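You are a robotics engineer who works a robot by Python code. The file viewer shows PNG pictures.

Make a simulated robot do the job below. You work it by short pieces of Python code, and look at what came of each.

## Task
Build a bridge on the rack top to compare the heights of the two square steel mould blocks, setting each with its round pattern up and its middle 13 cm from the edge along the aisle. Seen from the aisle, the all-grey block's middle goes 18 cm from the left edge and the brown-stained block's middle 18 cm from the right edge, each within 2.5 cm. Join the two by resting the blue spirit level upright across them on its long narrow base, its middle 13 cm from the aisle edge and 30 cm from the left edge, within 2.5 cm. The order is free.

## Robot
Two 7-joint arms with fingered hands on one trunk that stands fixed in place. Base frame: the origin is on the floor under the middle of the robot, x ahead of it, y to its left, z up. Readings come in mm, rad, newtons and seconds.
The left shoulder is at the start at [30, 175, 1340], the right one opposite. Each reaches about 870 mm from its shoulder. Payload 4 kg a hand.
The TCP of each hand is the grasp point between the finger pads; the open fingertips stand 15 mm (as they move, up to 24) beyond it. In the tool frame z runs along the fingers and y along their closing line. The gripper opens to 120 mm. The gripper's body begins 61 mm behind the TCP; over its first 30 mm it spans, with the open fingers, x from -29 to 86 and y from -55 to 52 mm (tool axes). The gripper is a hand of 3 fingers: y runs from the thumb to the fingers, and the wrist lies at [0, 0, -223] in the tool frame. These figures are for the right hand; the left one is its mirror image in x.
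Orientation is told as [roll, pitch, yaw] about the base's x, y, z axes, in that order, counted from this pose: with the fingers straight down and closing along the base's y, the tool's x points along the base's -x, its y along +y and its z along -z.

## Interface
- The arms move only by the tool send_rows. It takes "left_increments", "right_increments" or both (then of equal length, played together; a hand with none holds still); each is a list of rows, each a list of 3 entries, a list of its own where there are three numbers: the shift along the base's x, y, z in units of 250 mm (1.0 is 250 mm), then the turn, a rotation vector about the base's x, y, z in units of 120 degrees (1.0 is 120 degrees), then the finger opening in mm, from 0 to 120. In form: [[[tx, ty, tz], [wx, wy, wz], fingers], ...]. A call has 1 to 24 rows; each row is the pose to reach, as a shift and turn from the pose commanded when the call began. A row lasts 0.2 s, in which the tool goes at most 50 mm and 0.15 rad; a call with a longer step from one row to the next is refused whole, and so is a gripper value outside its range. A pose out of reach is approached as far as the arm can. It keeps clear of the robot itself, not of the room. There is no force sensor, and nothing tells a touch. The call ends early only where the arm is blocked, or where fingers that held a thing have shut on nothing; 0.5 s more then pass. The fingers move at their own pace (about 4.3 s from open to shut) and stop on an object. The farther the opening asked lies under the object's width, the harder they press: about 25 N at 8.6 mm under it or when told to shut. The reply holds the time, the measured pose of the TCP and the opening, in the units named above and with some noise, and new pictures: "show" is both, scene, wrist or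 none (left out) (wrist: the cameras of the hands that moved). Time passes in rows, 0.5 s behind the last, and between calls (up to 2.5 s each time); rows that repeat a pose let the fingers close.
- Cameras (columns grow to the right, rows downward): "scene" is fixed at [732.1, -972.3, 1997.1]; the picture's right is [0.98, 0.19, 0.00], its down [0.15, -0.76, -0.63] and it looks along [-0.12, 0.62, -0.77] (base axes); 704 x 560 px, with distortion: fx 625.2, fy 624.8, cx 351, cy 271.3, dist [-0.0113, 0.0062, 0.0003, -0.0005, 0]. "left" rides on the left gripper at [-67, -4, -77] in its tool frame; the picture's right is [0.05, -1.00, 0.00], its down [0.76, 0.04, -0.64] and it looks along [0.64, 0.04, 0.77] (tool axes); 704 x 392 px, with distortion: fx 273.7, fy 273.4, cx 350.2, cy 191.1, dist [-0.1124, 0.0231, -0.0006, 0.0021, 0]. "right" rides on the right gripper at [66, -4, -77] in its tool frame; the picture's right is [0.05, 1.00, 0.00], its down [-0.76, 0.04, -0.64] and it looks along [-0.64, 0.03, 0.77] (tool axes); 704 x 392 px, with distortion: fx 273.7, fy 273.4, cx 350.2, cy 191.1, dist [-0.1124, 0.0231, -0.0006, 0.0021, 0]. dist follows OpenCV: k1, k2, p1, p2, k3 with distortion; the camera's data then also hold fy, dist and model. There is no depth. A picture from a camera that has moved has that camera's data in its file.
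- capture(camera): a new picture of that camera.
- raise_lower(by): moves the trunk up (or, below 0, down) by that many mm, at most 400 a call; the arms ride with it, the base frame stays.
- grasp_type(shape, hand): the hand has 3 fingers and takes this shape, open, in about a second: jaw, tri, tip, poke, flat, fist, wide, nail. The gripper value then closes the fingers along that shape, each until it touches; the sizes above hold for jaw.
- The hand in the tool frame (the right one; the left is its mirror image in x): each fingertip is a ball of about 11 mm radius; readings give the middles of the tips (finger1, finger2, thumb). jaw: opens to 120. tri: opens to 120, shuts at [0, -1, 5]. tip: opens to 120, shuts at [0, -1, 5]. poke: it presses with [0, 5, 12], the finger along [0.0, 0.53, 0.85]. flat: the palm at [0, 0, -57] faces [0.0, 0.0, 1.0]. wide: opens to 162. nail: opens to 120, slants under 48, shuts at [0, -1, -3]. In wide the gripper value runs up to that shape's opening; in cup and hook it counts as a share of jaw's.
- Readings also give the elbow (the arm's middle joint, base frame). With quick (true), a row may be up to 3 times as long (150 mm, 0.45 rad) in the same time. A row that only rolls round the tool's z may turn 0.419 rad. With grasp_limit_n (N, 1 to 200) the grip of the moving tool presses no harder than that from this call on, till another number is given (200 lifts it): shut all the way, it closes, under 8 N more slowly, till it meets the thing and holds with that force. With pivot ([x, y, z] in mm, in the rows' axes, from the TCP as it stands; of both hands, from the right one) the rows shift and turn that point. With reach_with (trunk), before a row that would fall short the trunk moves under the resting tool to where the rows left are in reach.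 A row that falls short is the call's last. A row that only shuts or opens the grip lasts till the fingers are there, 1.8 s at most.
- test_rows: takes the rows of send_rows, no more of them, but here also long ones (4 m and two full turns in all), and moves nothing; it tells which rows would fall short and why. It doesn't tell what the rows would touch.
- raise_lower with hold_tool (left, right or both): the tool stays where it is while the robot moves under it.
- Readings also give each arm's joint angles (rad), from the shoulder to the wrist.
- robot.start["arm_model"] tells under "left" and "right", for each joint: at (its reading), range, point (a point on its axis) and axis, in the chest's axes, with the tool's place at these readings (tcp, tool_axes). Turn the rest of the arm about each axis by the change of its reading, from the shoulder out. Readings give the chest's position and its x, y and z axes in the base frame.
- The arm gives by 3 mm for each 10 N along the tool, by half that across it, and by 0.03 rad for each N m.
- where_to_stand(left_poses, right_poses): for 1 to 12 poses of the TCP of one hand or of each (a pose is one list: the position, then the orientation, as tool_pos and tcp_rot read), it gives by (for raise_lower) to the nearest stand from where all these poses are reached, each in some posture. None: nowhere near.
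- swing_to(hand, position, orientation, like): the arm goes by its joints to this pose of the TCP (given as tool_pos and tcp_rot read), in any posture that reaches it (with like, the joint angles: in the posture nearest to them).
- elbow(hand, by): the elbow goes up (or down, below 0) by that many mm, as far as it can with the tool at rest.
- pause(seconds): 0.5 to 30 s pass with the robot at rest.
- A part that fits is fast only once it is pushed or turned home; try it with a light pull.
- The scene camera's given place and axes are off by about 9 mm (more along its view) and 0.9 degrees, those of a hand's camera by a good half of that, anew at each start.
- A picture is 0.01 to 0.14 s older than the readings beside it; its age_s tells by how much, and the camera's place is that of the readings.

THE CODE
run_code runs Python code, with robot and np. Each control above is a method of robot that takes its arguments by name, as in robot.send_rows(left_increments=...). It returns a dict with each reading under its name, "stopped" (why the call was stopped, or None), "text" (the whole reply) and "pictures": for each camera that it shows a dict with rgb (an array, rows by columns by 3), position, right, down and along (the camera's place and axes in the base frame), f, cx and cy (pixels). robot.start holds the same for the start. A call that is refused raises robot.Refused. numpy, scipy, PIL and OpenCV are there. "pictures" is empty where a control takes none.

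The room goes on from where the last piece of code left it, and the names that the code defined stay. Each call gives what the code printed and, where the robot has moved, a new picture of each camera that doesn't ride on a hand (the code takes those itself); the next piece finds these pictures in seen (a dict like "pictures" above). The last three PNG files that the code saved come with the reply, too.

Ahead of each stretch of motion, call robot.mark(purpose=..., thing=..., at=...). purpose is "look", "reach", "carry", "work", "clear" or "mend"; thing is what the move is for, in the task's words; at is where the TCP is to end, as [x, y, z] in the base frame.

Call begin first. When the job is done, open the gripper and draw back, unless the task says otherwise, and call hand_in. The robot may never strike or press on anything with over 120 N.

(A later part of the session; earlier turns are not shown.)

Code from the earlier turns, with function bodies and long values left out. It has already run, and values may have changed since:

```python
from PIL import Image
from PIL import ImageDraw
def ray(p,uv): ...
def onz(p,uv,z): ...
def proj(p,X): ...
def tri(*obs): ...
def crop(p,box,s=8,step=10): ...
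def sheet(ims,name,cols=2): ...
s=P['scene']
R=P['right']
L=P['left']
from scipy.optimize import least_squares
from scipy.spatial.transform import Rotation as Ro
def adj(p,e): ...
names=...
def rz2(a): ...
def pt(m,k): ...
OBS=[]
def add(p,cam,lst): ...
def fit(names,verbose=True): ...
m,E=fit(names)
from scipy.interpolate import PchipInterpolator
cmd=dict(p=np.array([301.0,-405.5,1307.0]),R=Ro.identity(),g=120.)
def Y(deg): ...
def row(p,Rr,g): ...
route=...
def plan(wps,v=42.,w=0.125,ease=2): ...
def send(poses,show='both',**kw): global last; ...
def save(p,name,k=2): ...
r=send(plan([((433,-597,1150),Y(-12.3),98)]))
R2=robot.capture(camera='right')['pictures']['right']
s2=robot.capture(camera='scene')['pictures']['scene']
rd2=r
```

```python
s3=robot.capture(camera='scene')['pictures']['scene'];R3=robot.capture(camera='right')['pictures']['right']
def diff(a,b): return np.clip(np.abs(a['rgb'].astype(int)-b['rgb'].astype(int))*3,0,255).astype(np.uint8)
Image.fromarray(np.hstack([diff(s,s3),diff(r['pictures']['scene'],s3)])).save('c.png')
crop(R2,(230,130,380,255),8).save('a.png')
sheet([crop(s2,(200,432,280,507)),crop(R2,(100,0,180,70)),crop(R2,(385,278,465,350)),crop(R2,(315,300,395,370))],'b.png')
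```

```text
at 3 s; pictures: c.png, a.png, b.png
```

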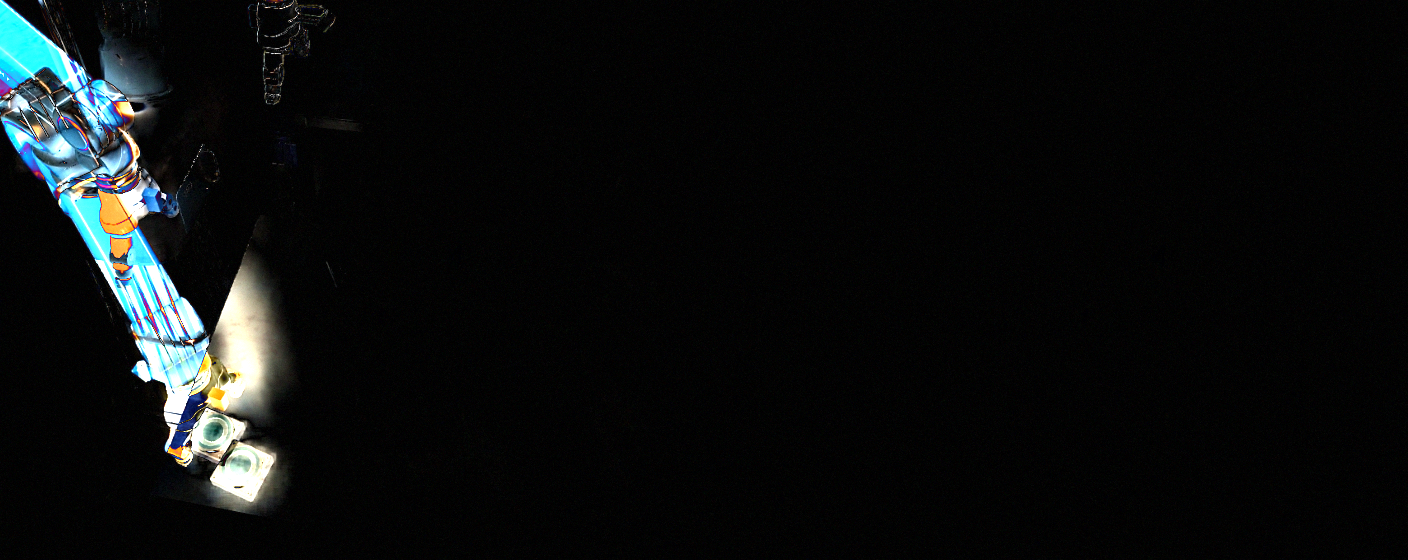

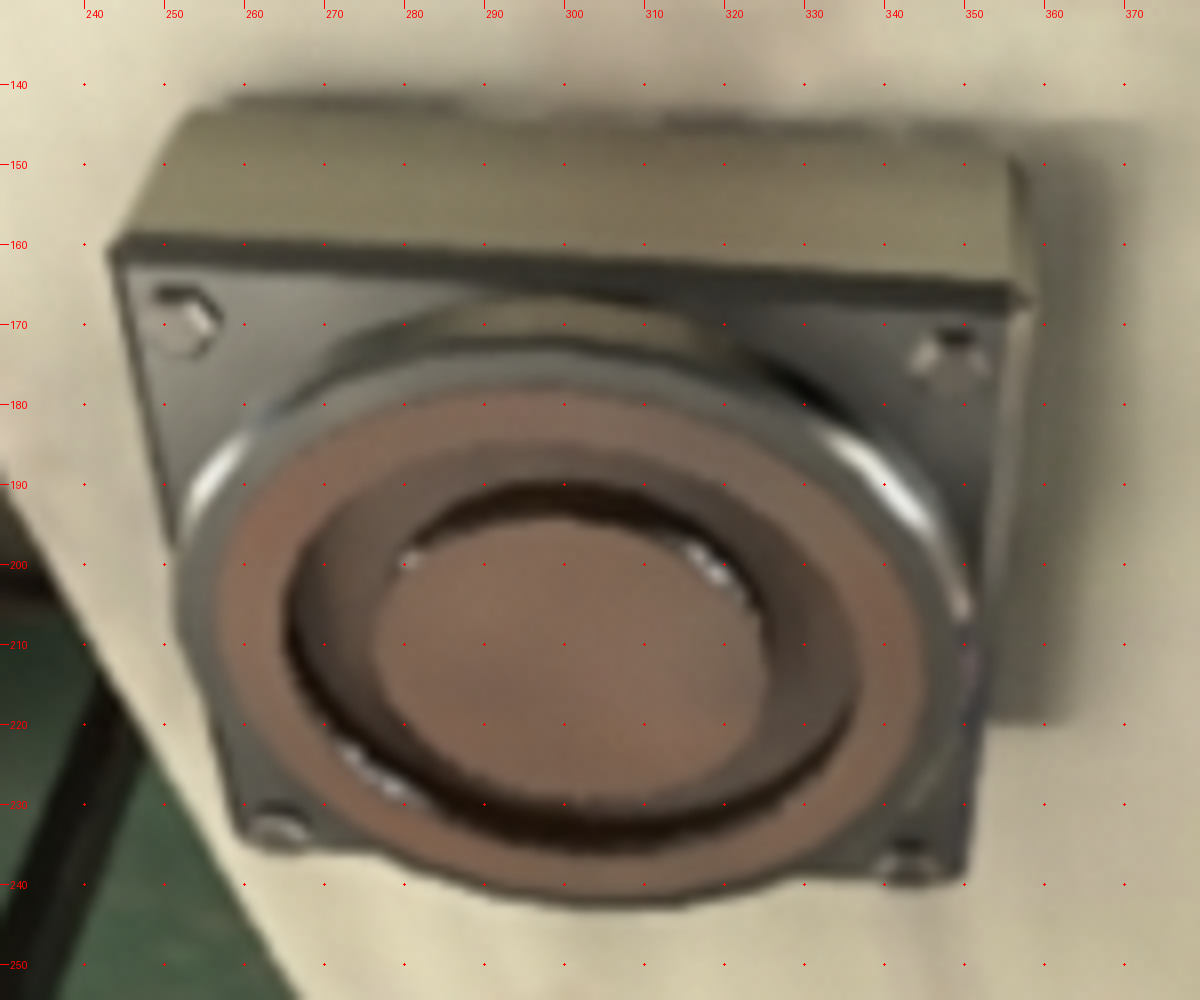

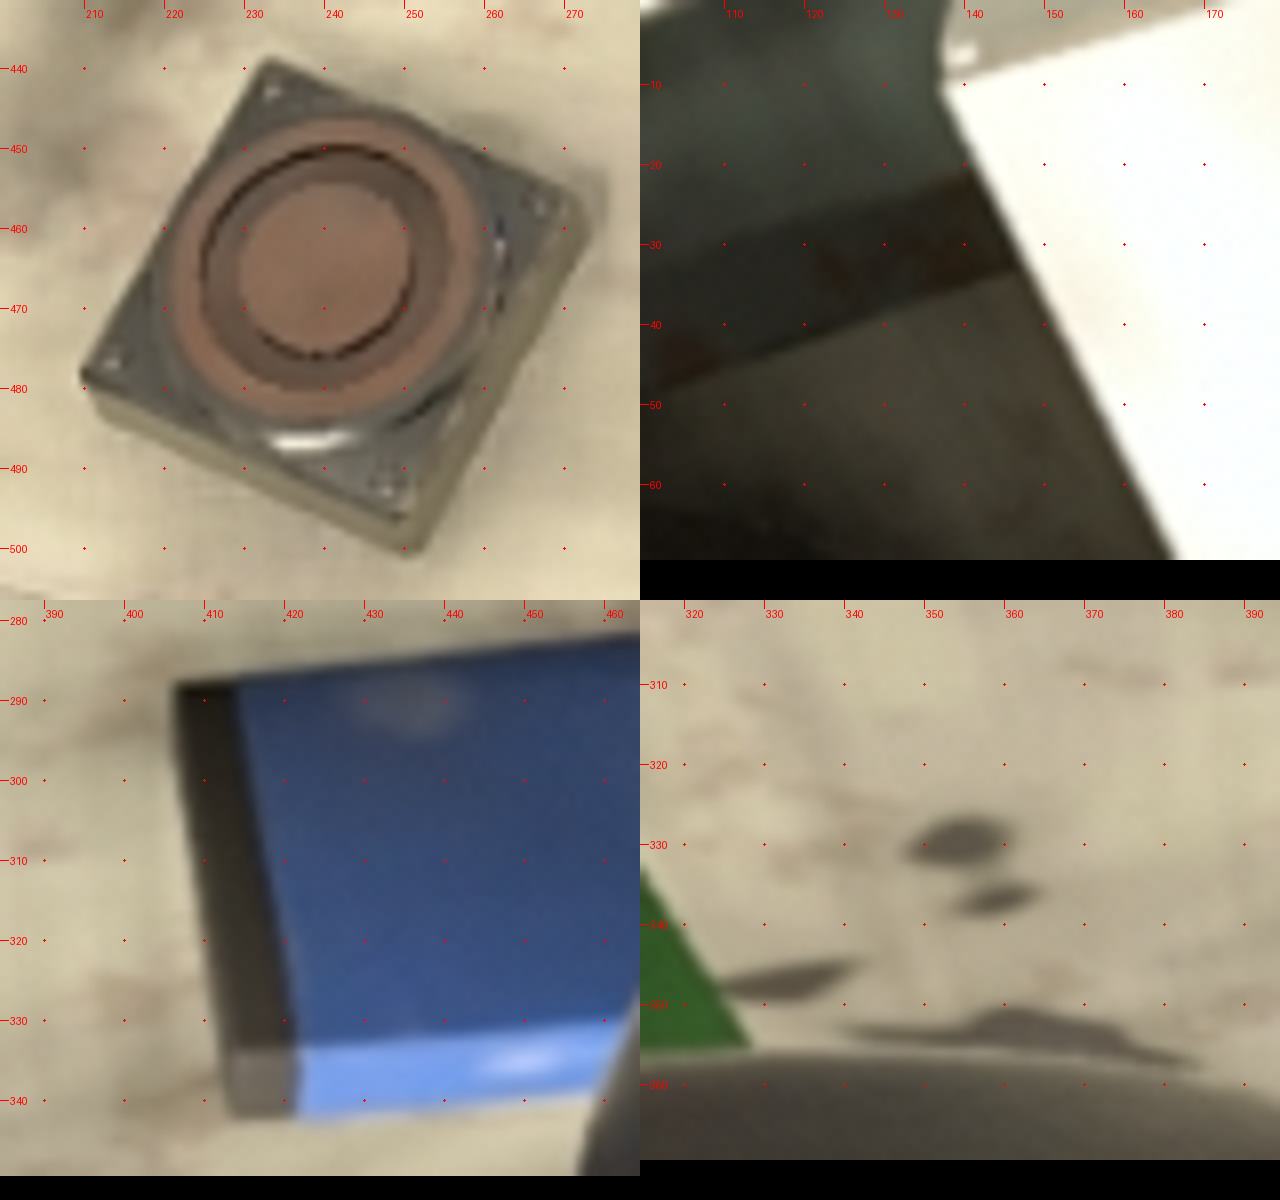

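```python
add(s2,0,[(('b2',-1,1,1),(232.8,438.5)),(('b2',1,1,1),(271.3,455.7)),(('b2',1,-1,1),(250.3,496.8)),(('b2',-1,-1,1),(209.2,478.3)),(('b2',-1,-1,0),(212,483.7)),(('b2',1,-1,0),(251.7,501.5)),(('b2',0,0,2),(239.8,464.5))])
add(R2,1,[(('b2',-1,-1,1),(242.5,160.3)),(('b2',-1,1,1),(358,167)),(('b2',1,1,1),(350.3,240.3)),(('b2',1,-1,1),(259.3,235.3)),(('b2',-1,-1,0),(253,142.7)),(('b2',-1,1,0),(357,148.5)),(('b2',0,0,2),(300.8,212.6)),
 (('r',0,1),(136.8,10.3)),(('l',-1,-1,0),(406,287.7)),(('l',-1,-1,1),(412.3,333.7)),(('l',1,-1,1),(413,342.5))])
names=dict(m,b2x=490,b2y=-640,b2yaw=-14)
m,E=fit(names)
def toolR(rd): return Ro.from_euler('xyz',rd['right_tcp_rot']).as_matrix()@np.diag([-1,1,-1.])
def tips(rd): return np.array(rd['right_tool_pos'])+np.array(rd['right_fingertips'])@toolR(rd).T
def sph(p,c,r):
    v=c-p['position'];D=np.linalg.norm(v);v/=D
    a=np.cross(v,[0,0,1.]);a/=np.linalg.norm(a);b=np.cross(v,a);t=np.linspace(0,2*np.pi,40)
    rr=r*np.sqrt(1-(r/D)**2)
    return proj(p,c-v*r*r/D+rr*(np.outer(np.cos(t),a)+np.outer(np.sin(t),b)))
def overlay(p,ptsets,name,k=2):
    im=Image.fromarray(p['rgb']); im=im.resize((im.width*k,im.height*k),Image.LANCZOS);d=ImageDraw.Draw(im)
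    for pts,col in ptsets:
        for u,v in pts:
            X,Yy=(u+.5)*k,(v+.5)*k; d.ellipse([X-1.3,Yy-1.3,X+1.3,Yy+1.3],fill=col)
    im.save(name)
overlay(R2,[(sph(adj(R2,E[1]),c,11),'red') for c in tips(rd2)]+[(sph(R2,c,11),'lime') for c in tips(rd2)],'right.png')
```

```text
{'rx': (362.9, 2.6), 'ry': (-105.0, 2.5), 'rz': (1067.8, 2.9), 'ryaw': (0.3, 0.1), 'W': (592.2, 1.7), 'D': (784.2, 2.9), 'gx': (577.3, 2.7), 'gy': (-231.5, 2.5), 'gyaw': (29.2, 0.5), 'ga': (68.2, 0.6), 'gh': (20.9, 0.8), 'gH': (26.4, 1.2), 'bx': (434.8, 2.2), 'by': (-593.8, 2.1), 'byaw': (-12.1, 0.4), 'ba': (68.4, 0.3), 'bh': (20.6, 0.4), 'bH': (27.9, 0.6), 'lx': (655.6, 2.7), 'ly': (-342.5, 2.6), 'lyaw': (0.2, 0.2), 'll': (448.9, 1.8), 'lw': (21.0, 0.7), 'lh': (50.7, 0.6), 'sx': (810.2, 3.1), 'sy': (-402.7, 2.8), 'b2x': (492.7, 2.2), 'b2y': (-637.4, 2.1), 'b2yaw': (-12.6, 0.3)}
[[-1.   -1.64  7.87  0.07 -0.3   0.34]
 [ 1.43  0.81  4.33  0.04  0.4  -0.61]
 [ 4.23  0.24 -3.32  0.02  0.49  0.23]]
rms 0.4170573056809438 [(1, ('r', 1, 0), array([-2.08,  0.22])), (1, ('g', -1, 1, 1), array([-0.65, -1.24]))]
at 3 s; pictures: right.png
```

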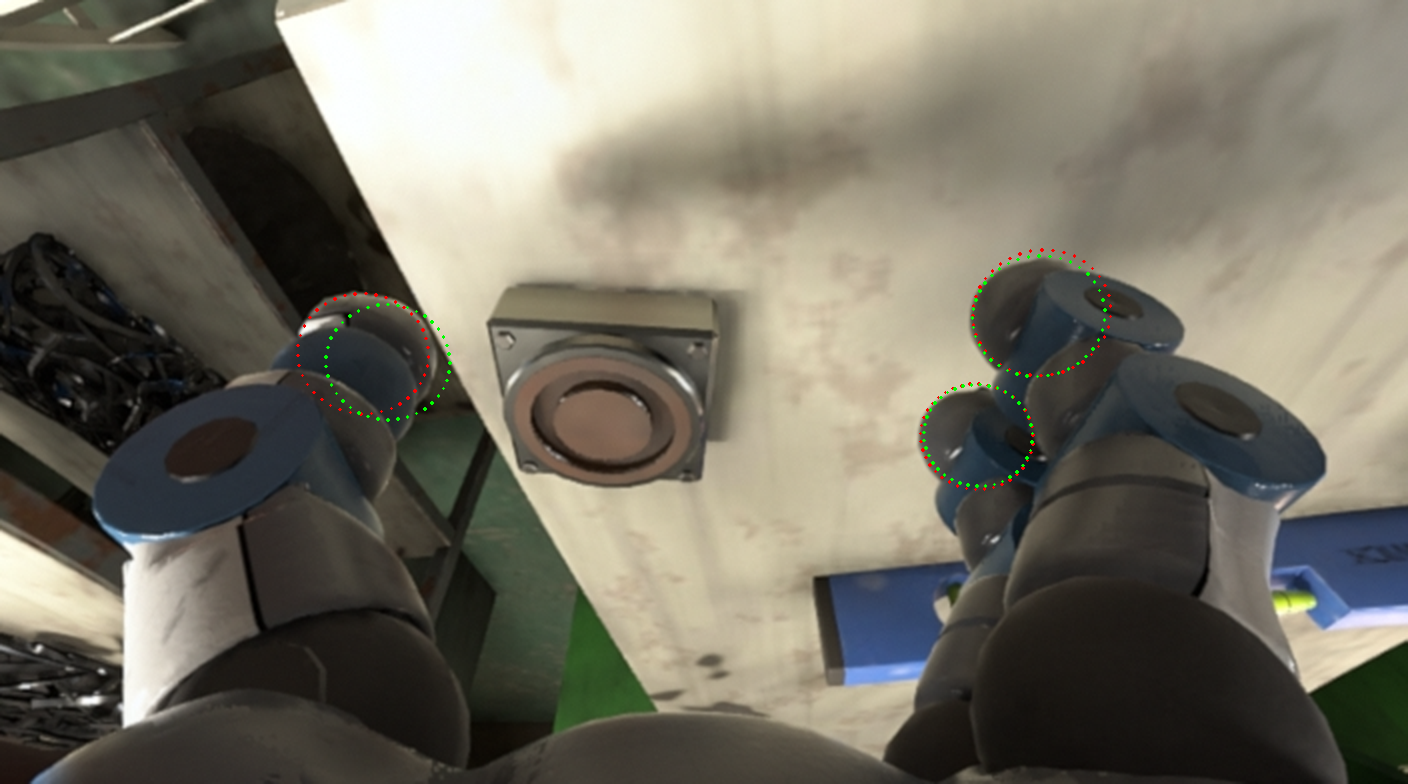

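```python
for i in range(5):
    q=robot.capture(camera='right');p=q['pictures']['right']
    print([k for k in q if k.startswith('right')] if i==0 else '',q.get('right_tool_pos'),q.get('right_tcp_rot'),q.get('right_fingertips'),p['position'],p['along']*100,p['right']*100)
print(R2['position'],R2['along']*100,R2['right']*100)
sheet([crop(R2,(145,135,225,205)),crop(R2,(470,120,550,190)),crop(R2,(445,180,525,250)),crop(R,(500,120,580,190)),crop(R,(470,180,550,250)),crop(R,(120,135,200,205))],'b.png',3)
```

```text
[] None None None [ 369.3 -587.5 1225.6] [ 63.73 -10.35 -76.36] [15.96 98.71 -0.06]
 None None None [ 369.3 -587.5 1225.6] [ 63.73 -10.35 -76.36] [15.96 98.71 -0.06]
 None None None [ 369.3 -587.5 1225.6] [ 63.73 -10.35 -76.36] [15.96 98.71 -0.06]
 None None None [ 369.3 -587.5 1225.6] [ 63.73 -10.35 -76.36] [15.96 98.71 -0.06]
 None None None [ 369.3 -587.5 1225.6] [ 63.73 -10.35 -76.36] [15.96 98.71 -0.06]
[ 369.3 -587.5 1225.6] [ 63.73 -10.35 -76.36] [15.96 98.71 -0.06]
at 3 s; pictures: b.png
```

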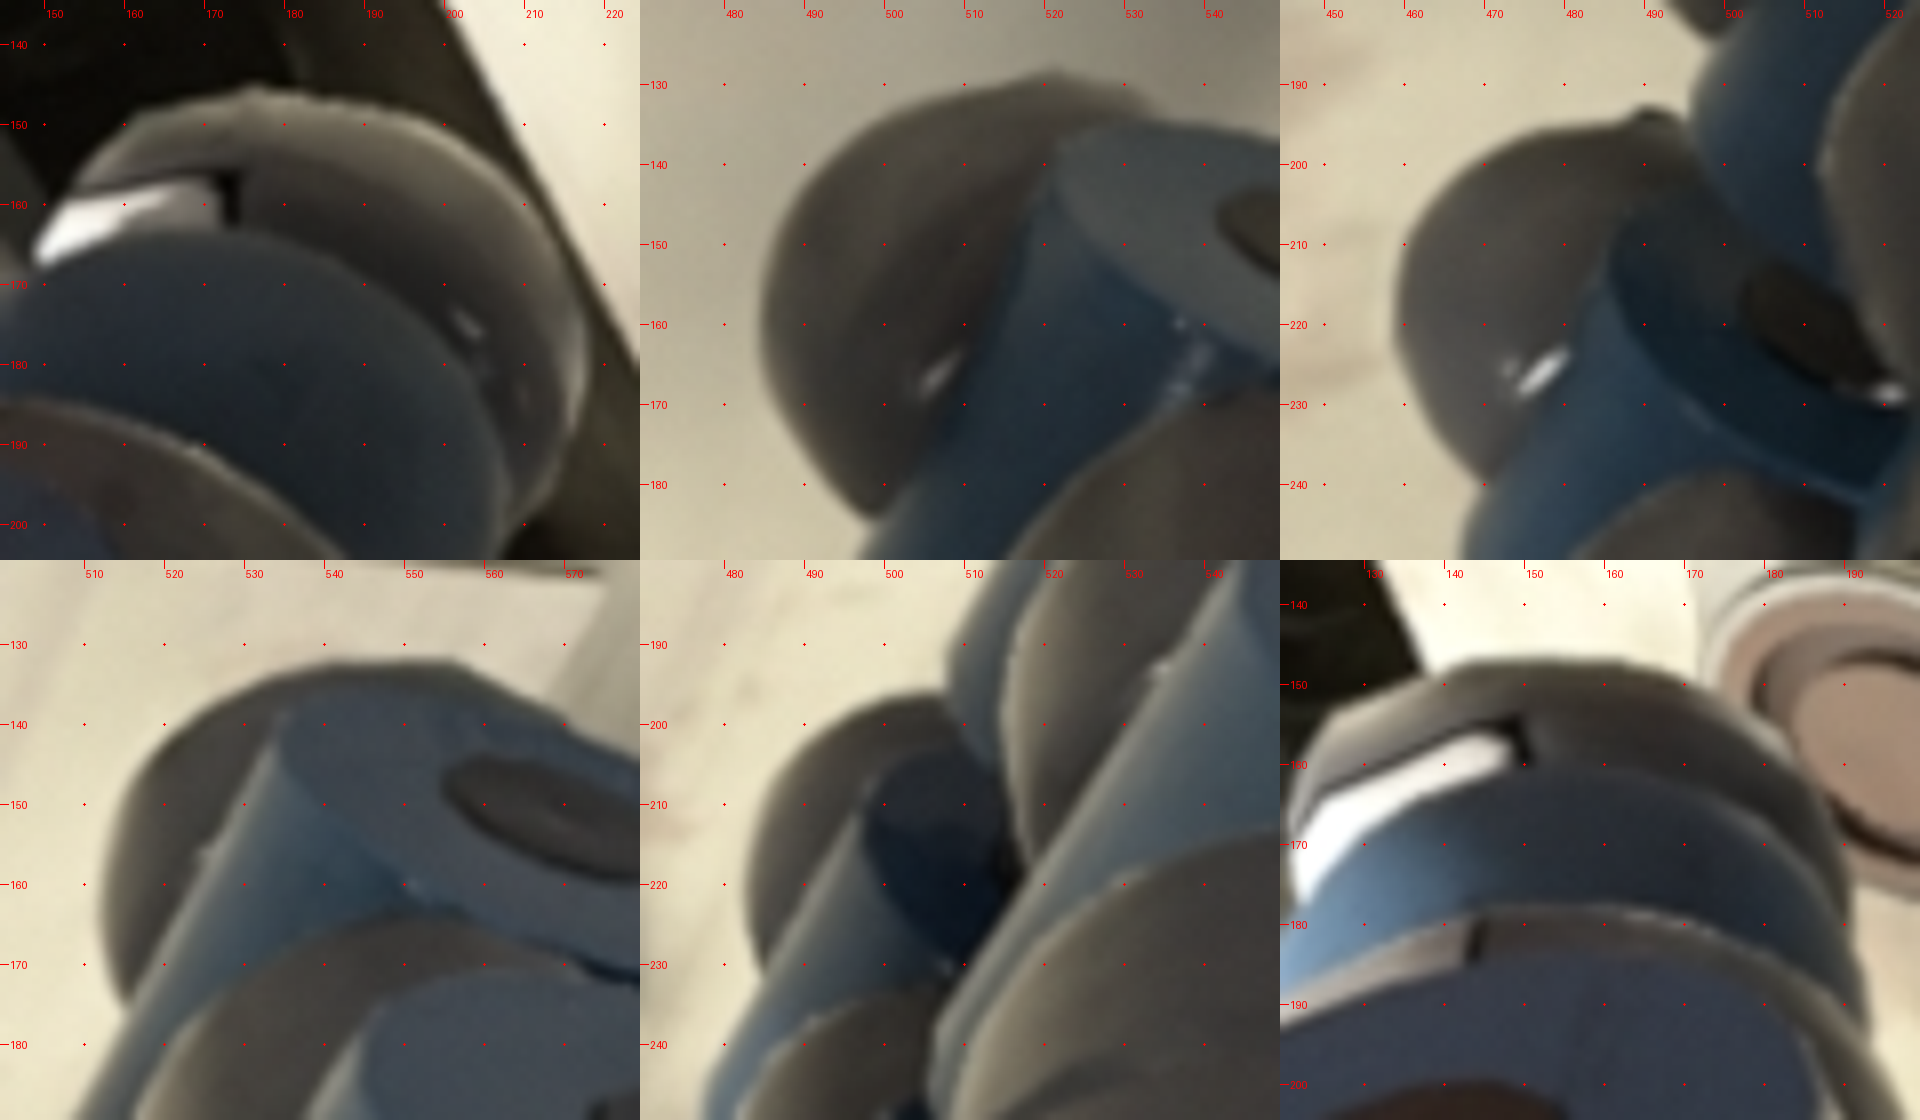

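```python
def cam_in_tool(p,rd):
    T=toolR(rd);q=dict(p);q['position']=T.T@(p['position']-np.array(rd['right_tool_pos']))
    for k in ['right','down','along']: q[k]=T.T@p[k]
    return q
c1=cam_in_tool(R,robot.start);c2=cam_in_tool(R2,rd2)
for c in (c1,c2): print(c['position'],c['right']*100,c['along']*100)
CT=dict(c1)
for k in ['right','down','along']: CT[k]=(c1[k]+c2[k])/2
CT['position']=np.array([66.,-4.3,-76.7])
t1=np.array(robot.start['right_fingertips']);t2=np.array(rd2['right_fingertips'])
SIL=[(t2[2],'rt',[(190,147.5),(200,150.5),(210,158.5),(216,170),(217.7,180),(214.5,190)]),
 (t2[0],'rf',[(510,130.8),(500,134.2),(490,142.5),(485.8,150),(484.3,160),(486.7,170)]),
 (t2[1],'rf',[(480,195.3),(470,198.7),(460.5,210),(458.7,220),(461.5,230)]),
 (t1[0],'rf',[(530,135.3),(520,142.3),(514.5,150),(512,160),(513,170)]),
 (t1[1],'rf',[(500,196.7),(490,202),(484.5,210),(482.3,220)]),
 (t1[2],'rt',[(160,146.8),(170,149),(180,155.3),(189.7,170),(191.3,180)])]
def fit(names,verbose=True,extra=None):
    ks=list(names)
    ids=[]
    for p,c,k,uv in OBS:
        if c==1 and id(p) not in ids: ids.append(id(p))
    n0=18+6*len(ids)
    def res(x):
        m=dict(zip(ks,x[n0:]));E=x[:18].reshape(3,6);N=x[18:n0].reshape(-1,6);out=[]
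        cache={}
        for p,c,k,uv in OBS:
            if id(p) not in cache: cache[id(p)]=adj(p,E[c]+(N[ids.index(id(p))] if c==1 else 0))
            out+=list((proj(cache[id(p)],pt(m,k))[0]-uv)/0.6)
        ct=adj(CT,E[1])
        for c,rk,uvs in SIL:
            for uv in uvs:
                o,d=ray(ct,uv);out.append((np.linalg.norm(np.cross(c-o,d))-m[rk])/0.6)
        out+=[(m['rf']-10.2)/.4,(m['rt']-11.9)/.4]
        out+=list(E[0]/[4.5,4.5,7,.52,.52,.52])+list(E[1]/[2.7,2.7,4,.3,.3,.3])+list(E[2]/[2.7,2.7,4,.3,.3,.3])+list((N/[.5,.5,.5,.1,.1,.1]).ravel())
        if extra: out+=extra(m)
        return np.array(out)
    r=least_squares(res,np.r_[np.zeros(n0),[names[k] for k in ks]],loss='soft_l1',f_scale=2,x_scale='jac')
    sd=np.sqrt(np.diag(np.linalg.pinv(r.jac.T@r.jac)))
    m=dict(zip(ks,r.x[n0:]));E=r.x[:18].reshape(3,6)
    if verbose:
        print({k:(round(float(v),1),round(float(d),1)) for (k,v),d in zip(m.items(),sd[n0:])});print(E);print(r.x[18:n0].reshape(-1,6))
        rr=r.fun[:2*len(OBS)].reshape(-1,2)*.6
        print('rms',np.sqrt((rr**2).mean()),[(OBS[i][1],OBS[i][2],rr[i]) for i in range(len(rr)) if np.abs(rr[i]).max()>1.2])
    return m,E
m,E=fit(dict(m,rf=10.2,rt=11.9))
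```

```text
[ 66.43  -5.24 -76.16] [ 4.95 99.88 -0.23] [-64.24   3.37  76.56]
[ 64.51  -5.04 -76.66] [ 5.47 99.84  0.04] [-64.16   3.48  76.62]
{'rx': (362.9, 1.3), 'ry': (-104.6, 1.8), 'rz': (1068.2, 1.2), 'ryaw': (0.2, 0.1), 'W': (593.2, 2.1), 'D': (785.2, 3.3), 'gx': (577.4, 1.6), 'gy': (-231.5, 1.3), 'gyaw': (29.2, 0.5), 'ga': (68.2, 0.6), 'gh': (20.9, 0.8), 'gH': (26.5, 1.2), 'bx': (434.3, 0.8), 'by': (-594.2, 0.8), 'byaw': (-12.2, 0.4), 'ba': (68.6, 0.4), 'bh': (20.6, 0.4), 'bH': (28.0, 0.6), 'lx': (655.7, 1.6), 'ly': (-342.7, 1.3), 'lyaw': (0.2, 0.2), 'll': (449.7, 2.0), 'lw': (21.1, 0.7), 'lh': (50.7, 0.6), 'sx': (810.4, 2.2), 'sy': (-403.2, 1.5), 'b2x': (492.3, 0.9), 'b2y': (-637.9, 0.8), 'b2yaw': (-12.6, 0.3), 'rf': (10.2, 0.3), 'rt': (12.0, 0.3)}
[[-1.38 -1.64  5.81  0.08 -0.28  0.4 ]
 [ 1.4   1.03  3.34  0.07  0.31 -0.56]
 [ 3.79  0.58 -3.92  0.    0.49  0.28]]
[[ 0.26  0.12 -0.08  0.    0.04  0.  ]
 [-0.18 -0.11  0.15  0.01 -0.01 -0.03]]
rms 0.41458850492744154 [(1, ('r', 1, 0), array([-2.06,  0.27])), (1, ('g', -1, 1, 1), array([-0.66, -1.26]))]
at 3 s; pictures: none, as the robot has not moved
```

```python
robot.mark(purpose='reach',thing='brown-stained mould block',at=[492,-638,1085])
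r=send(plan([((488,-635.5,1130),Y(-12.6),98),((492.2,-638,1085.5),Y(-12.6),98)],v=32))
R4=r['pictures']['right'];rd4=r
def boxpts(m,t): return [pt(m,(t,i,j,k)) for i in(-1,1) for j in (-1,1) for k in (0,1)]
overlay(R4,[(proj(adj(R4,E[1]),boxpts(m,'b2')+[pt(m,('b2',0,0,2))]),'red')],'right.png')
print(proj(adj(R4,E[1]),boxpts(m,'b2')))
crop(r['pictures']['scene'],(170,390,320,530),6).save('a.png')
```

```text
6 rows; stopped: None | clock 4.4 | cmd [ 492.2 -638.  1085.5]
   right_tool_pos [483.5, -632.6, 1129.3]
   right_tcp_rot [0.0, -0.003, -0.215]
   right_grip_width 97.0
   right_fingertips [[15.3, 59.1, 5.1], [-15.0, 59.0, 4.6], [-0.3, -61.3, 3.0]]
   right_joint angles [0.724, 1.161, -0.202, 0.3, -0.059, 1.438, -2.138]
   chest position [-0.2, 0.5, 1336.2]
[[269.9   65.03]
 [258.07  78.78]
 [413.18  74.47]
 [422.08  89.34]
 [281.49 178.93]
 [274.51 201.11]
 [390.53 184.96]
 [394.47 207.49]]
at 4 s; pictures: scene, right.png, a.png
```

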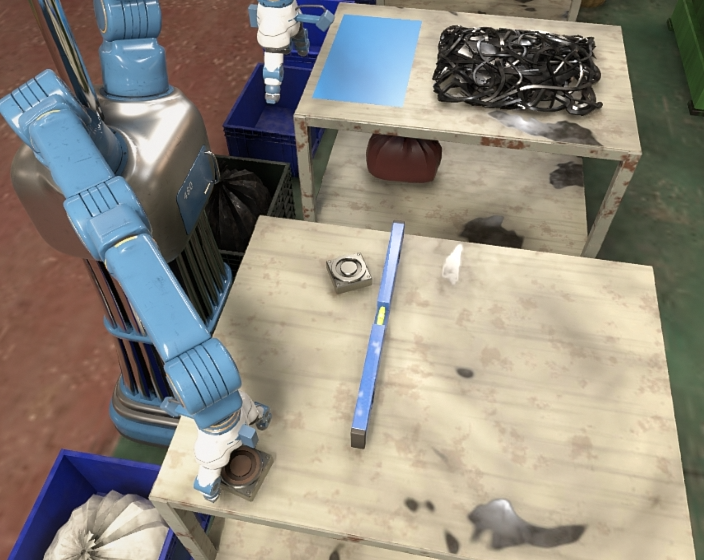

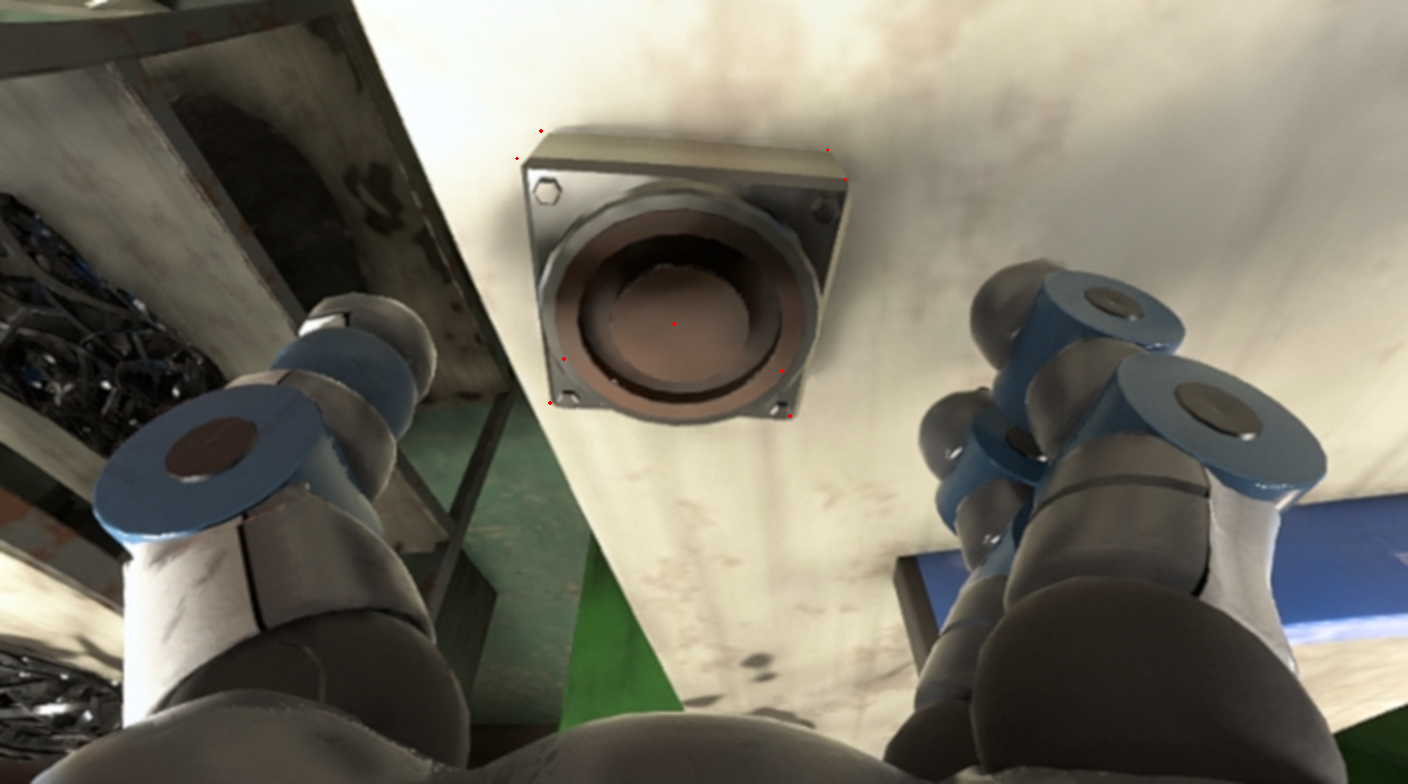

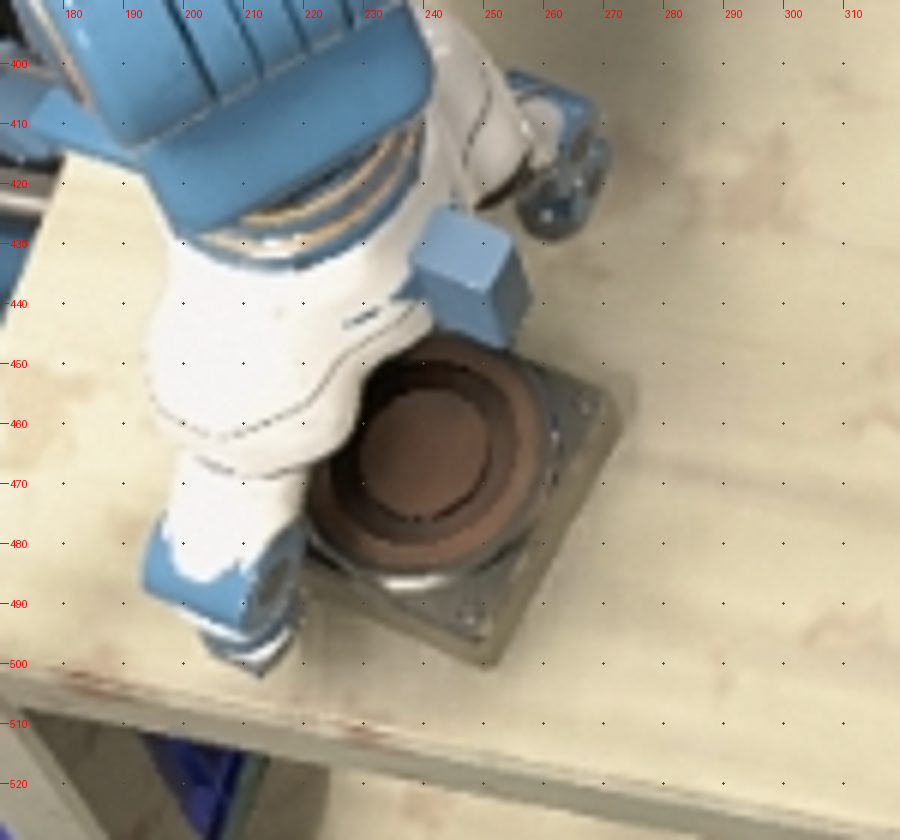

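```python
print(r['text'])
print(robot.test_rows(right_increments=[[[0,0,0],[0,0,0],98]])['text'])
print(tips(r))
cmd.update(p=np.array(r['right_tool_pos']),R=Y(-12.4))
def YL(yaw,lean): return Y(yaw)*Ro.from_euler('y',-lean,degrees=True)
print(YL(-12.6,7).apply([0,0,223]))
ps=plan([((490,-636.5,1112),YL(-12.6,6),98),((492,-637.3,1086.5),YL(-12.6,7),98)],v=25)
print(len(ps),robot.test_rows(right_increments=[row(*a) for a in ps])['text'])
```

```text
clock: 4.4
left_tool_pos: [439.3, -76.3, 1403.7]
left_tcp_rot: [0.0, 0.0, 0.0]
left_grip_width: 120.1
left_shape: jaw
left_fingertips: [[-14.3, 70.8, 5.1], [15.1, 70.8, 4.7], [0.0, -71.2, 3.2]]
left_joint angles: [-0.798, 0.644, -0.188, 1.239, -0.168, 1.477, 2.238]
left_elbow: [193.0, 113.0, 1621.4]
right_tool_pos: [483.5, -632.6, 1129.3]
right_tcp_rot: [0.0, -0.003, -0.215]
right_grip_width: 97.0
right_shape: jaw
right_fingertips: [[15.3, 59.1, 5.1], [-15.0, 59.0, 4.6], [-0.3, -61.3, 3.0]]
right_joint angles: [0.724, 1.161, -0.202, 0.3, -0.059, 1.438, -2.138]
right_elbow: [264.8, -412.8, 1352.9]
right hand out of reach, approached as far as the arm can: row 4 (row 4: the arm is stretched; short by 17.0 mm and 0.0 rad)
right joints allow a turn about the tool's z of: [5.236, -0.873]
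trunk travel left (down, up): [-401.0, 139.0]
chest position: [-0.2, 0.5, 1336.2]
chest axes: [[1.0, -0.0003, -0.0002], [0.0003, 1.0, -0.0002], [0.0002, 0.0002, 1.0]]
every row is in reach
right fingertips at the last pose, as now bent (base frame): [[482.0, -571.0, 1123.0], [511.0, -578.0, 1123.0], [470.0, -691.0, 1125.0]]
[[ 481.18 -571.6  1124.15]
 [ 510.76 -578.16 1124.75]
 [ 470.72 -692.55 1126.3 ]]
[-26.52   5.93 221.34]
4 every row is in reach
right fingertips at the last pose, as now bent (base frame): [[491.0, -576.0, 1078.0], [520.0, -582.0, 1082.0], [479.0, -696.0, 1082.0]]
at 4 s; pictures: scene
```

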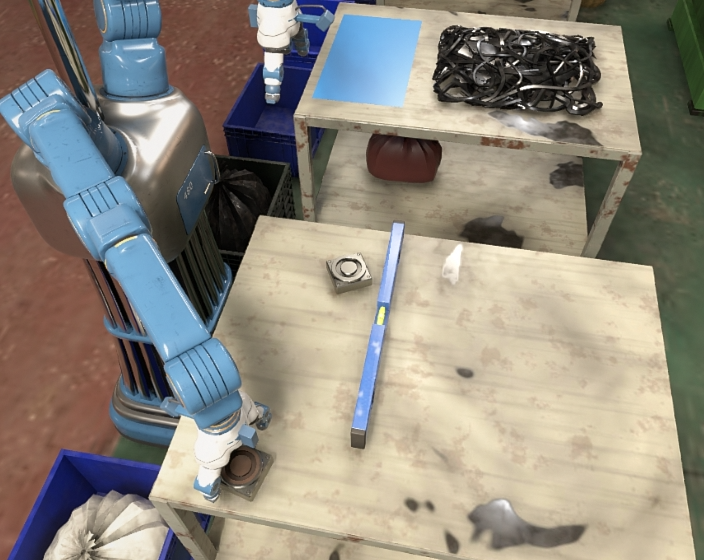

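```python
import re,ast
def cmd_tips():
    acc=[]
    for d in np.arange(5)/5:
        t=robot.test_rows(right_increments=[[[-d/250,d/250,d/250],[0,0,0],cmd['g']]])['text']
        acc.append(np.array(ast.literal_eval(re.search(r'base frame\): (\[\[.*\]\])',t).group(1)))-[-d,d,d])
    return np.mean(acc,0)
ct=cmd_tips();print(ct,ct-tips(rd4))
crop(R4,(245,50,440,220),6).save('a.png')
```

```text
[[ 481.8 -571.  1123. ]
 [ 511.2 -577.6 1123. ]
 [ 470.2 -691.4 1124.8]] [[ 0.62  0.6  -1.15]
 [ 0.44  0.56 -1.75]
 [-0.52  1.15 -1.5 ]]
at 4 s; pictures: scene, a.png
```

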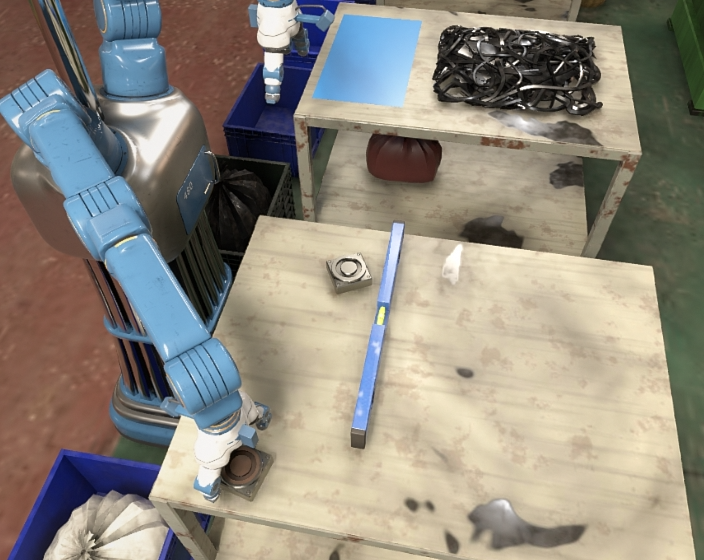

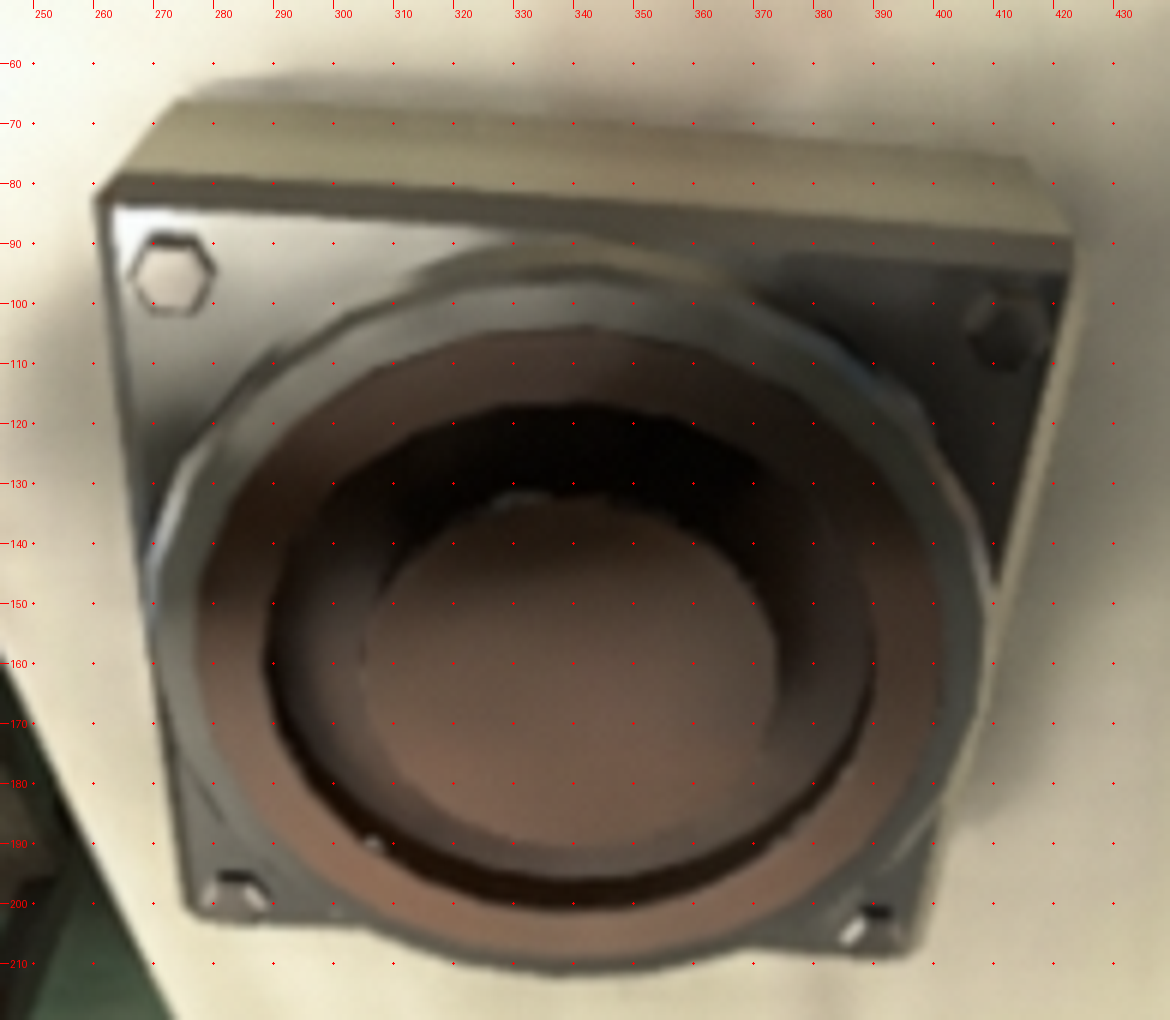

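```python
add(R4,1,[(('b2',-1,-1,1),(259.7,80.3)),(('b2',-1,1,1),(424.7,91)),(('b2',1,1,1),(397.3,209.5)),(('b2',1,-1,1),(275.3,202.8)),(('b2',-1,-1,0),(272.3,66)),(('b2',-1,1,0),(416.3,75.7)),(('b2',0,0,2),(339.5,163))])
m,E=fit(m)
cmd.update(p=np.array(rd4['right_tool_pos'])+[0.2,0.8,-1.5],R=Y(-12.5))
tgt=np.array([m['b2x']-.4,m['b2y'],m['rz']+17.8]);print(tgt)
ps=plan([((490,-636.5,1112),YL(-12.6,5.5),98),(tgt,YL(-12.6,6),98)],v=25)
t=robot.test_rows(right_increments=[row(*a) for a in ps])['text'];print(t)
if t.startswith('every') and abs(tgt[2]-1086)<2.5:
    robot.mark(purpose='reach',thing='brown-stained mould block',at=[float(round(a)) for a in tgt])
    r=send(ps)
    R5=r['pictures']['right'];rd5=r
    overlay(R5,[(proj(adj(R5,E[1]),boxpts(m,'b2')+[pt(m,('b2',0,0,2))]),'red')],'right.png')
    print(proj(adj(R5,E[1]),boxpts(m,'b2')),tips(r))
    crop(r['pictures']['scene'],(170,390,320,530),6).save('a.png')
```

```text
{'rx': (362.5, 1.3), 'ry': (-105.2, 1.7), 'rz': (1069.1, 1.0), 'ryaw': (0.3, 0.1), 'W': (592.0, 1.9), 'D': (783.8, 3.0), 'gx': (576.7, 1.4), 'gy': (-231.5, 1.2), 'gyaw': (29.3, 0.5), 'ga': (68.1, 0.6), 'gh': (20.9, 0.8), 'gH': (26.4, 1.2), 'bx': (434.4, 0.7), 'by': (-593.7, 0.7), 'byaw': (-12.1, 0.4), 'ba': (68.5, 0.3), 'bh': (20.7, 0.3), 'bH': (27.8, 0.5), 'lx': (655.0, 1.5), 'ly': (-342.4, 1.2), 'lyaw': (0.2, 0.2), 'll': (448.9, 2.0), 'lw': (21.1, 0.7), 'lh': (50.6, 0.6), 'sx': (809.6, 2.0), 'sy': (-402.6, 1.4), 'b2x': (492.3, 0.7), 'b2y': (-637.3, 0.6), 'b2yaw': (-12.5, 0.2), 'rf': (10.2, 0.3), 'rt': (11.9, 0.3)}
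[[-1.37 -2.17  7.45  0.09 -0.31  0.34]
 [ 1.27  1.02  3.33  0.05  0.35 -0.63]
 [ 4.15  0.81 -3.6  -0.03  0.54  0.25]]
[[ 0.26  0.23 -0.08 -0.01  0.05  0.  ]
 [ 0.17  0.15 -0.01 -0.02  0.03 -0.03]
 [-0.38 -0.38  0.17  0.04 -0.04 -0.02]]
rms 0.41667305688676565 [(1, ('r', 1, 0), array([-2.09,  0.22])), (1, ('g', -1, 1, 1), array([-0.64, -1.24]))]
[ 491.88 -637.29 1086.87]
every row is in reach
right fingertips at the last pose, as now bent (base frame): [[491.0, -577.0, 1080.0], [520.0, -583.0, 1084.0], [479.0, -697.0, 1084.0]]
4 rows; stopped: None | clock 5.7 | cmd [ 491.88 -637.29 1086.87]
   right_tool_pos [491.5, -637.3, 1088.5]
   right_tcp_rot [0.0, -0.102, -0.222]
   right_grip_width 97.0
   right_fingertips [[15.3, 59.1, 5.1], [-15.0, 59.0, 4.6], [-0.3, -61.3, 3.0]]
   right_joint angles [0.737, 1.091, -0.173, 0.571, -0.035, 1.148, -2.147]
   chest position [-0.0, 0.3, 1336.4]
[[245.93  72.04]
 [223.58 103.1 ]
 [456.16  85.03]
 [476.77 117.92]
 [273.55 210.01]
 [264.48 245.66]
 [411.21 216.46]
 [417.69 252.24]] [[ 490.17 -576.41 1081.87]
 [ 519.5  -583.14 1085.45]
 [ 478.59 -697.23 1085.55]]
at 6 s; pictures: scene, right.png, a.png
```

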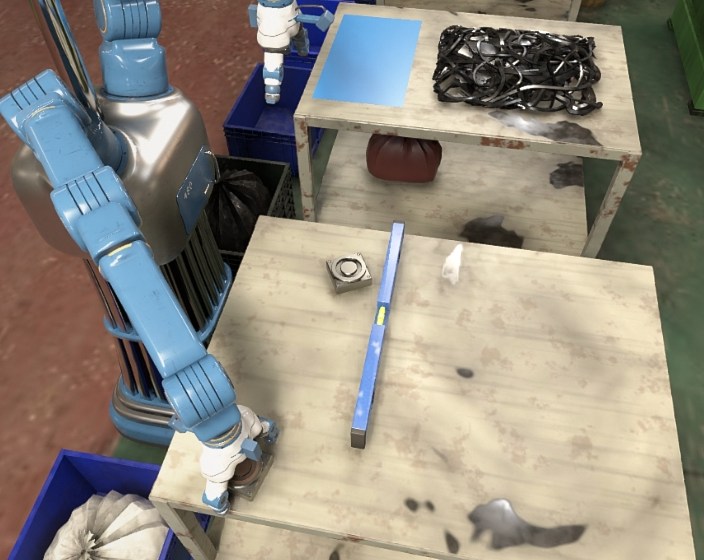

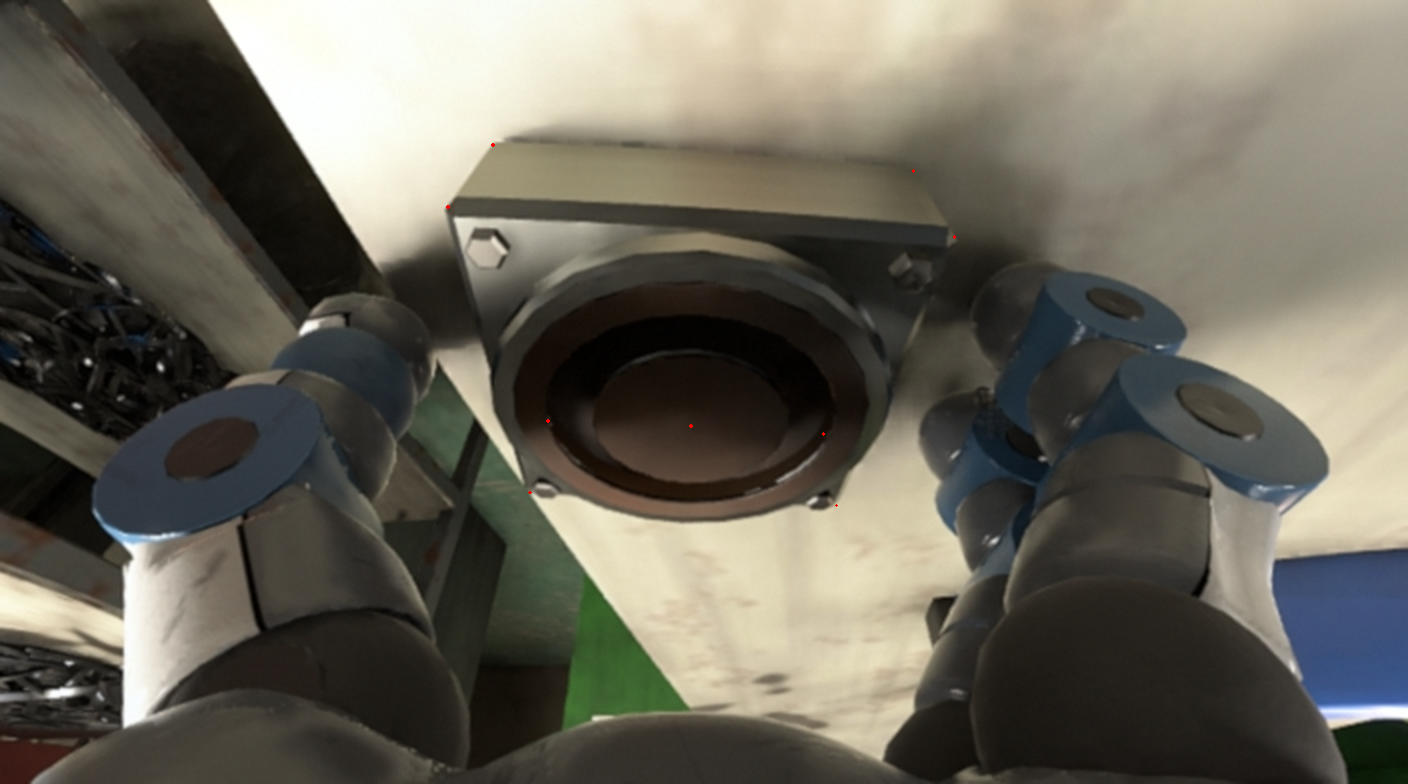

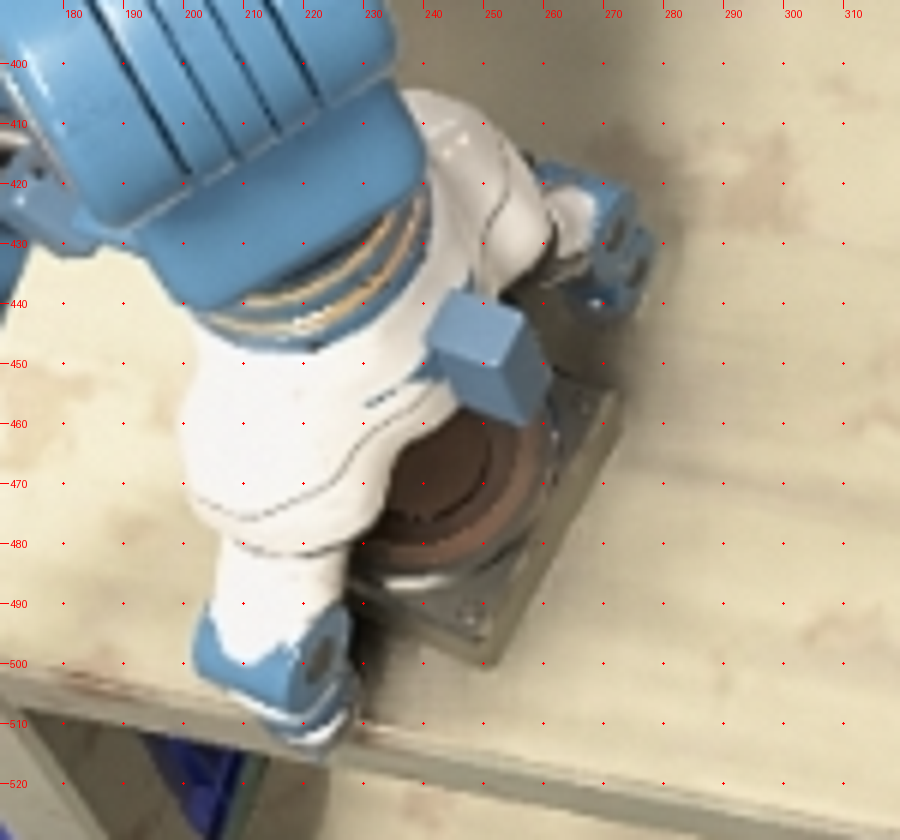

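```python
r=send([(cmd['p'],cmd['R'],0.)])
R6=r['pictures']['right'];rd6=r
overlay(R6,[(proj(adj(R6,E[1]),boxpts(m,'b2')+[pt(m,('b2',0,0,2))]),'red')],'right.png')
print(tips(r))
def rack(a,l): return np.array([m['rx'],m['ry'],m['rz']])+rz2(m['ryaw'])@np.array([a,-l,0])
print(rack(130,180),rack(130,m['W']-180),rack(130,300))
```

```text
1 rows; stopped: None | clock 8.3 | cmd [ 491.88 -637.29 1086.87]
   right_tool_pos [491.3, -637.1, 1088.9]
   right_tcp_rot [0.003, -0.098, -0.223]
   right_grip_width 63.6
   right_fingertips [[15.0, 42.0, 4.5], [-14.7, 42.3, 5.3], [0.2, -44.6, 2.9]]
   right_joint angles [0.738, 1.094, -0.171, 0.564, -0.033, 1.155, -2.147]
   chest position [-0.0, 0.4, 1336.3]
[[ 486.45 -592.92 1083.08]
 [ 515.42 -599.18 1085.19]
 [ 481.53 -680.61 1085.86]]
[ 493.52 -284.43 1069.07] [ 494.83 -516.39 1069.07] [ 494.2  -404.43 1069.07]
at 8 s; pictures: scene, right.png
```

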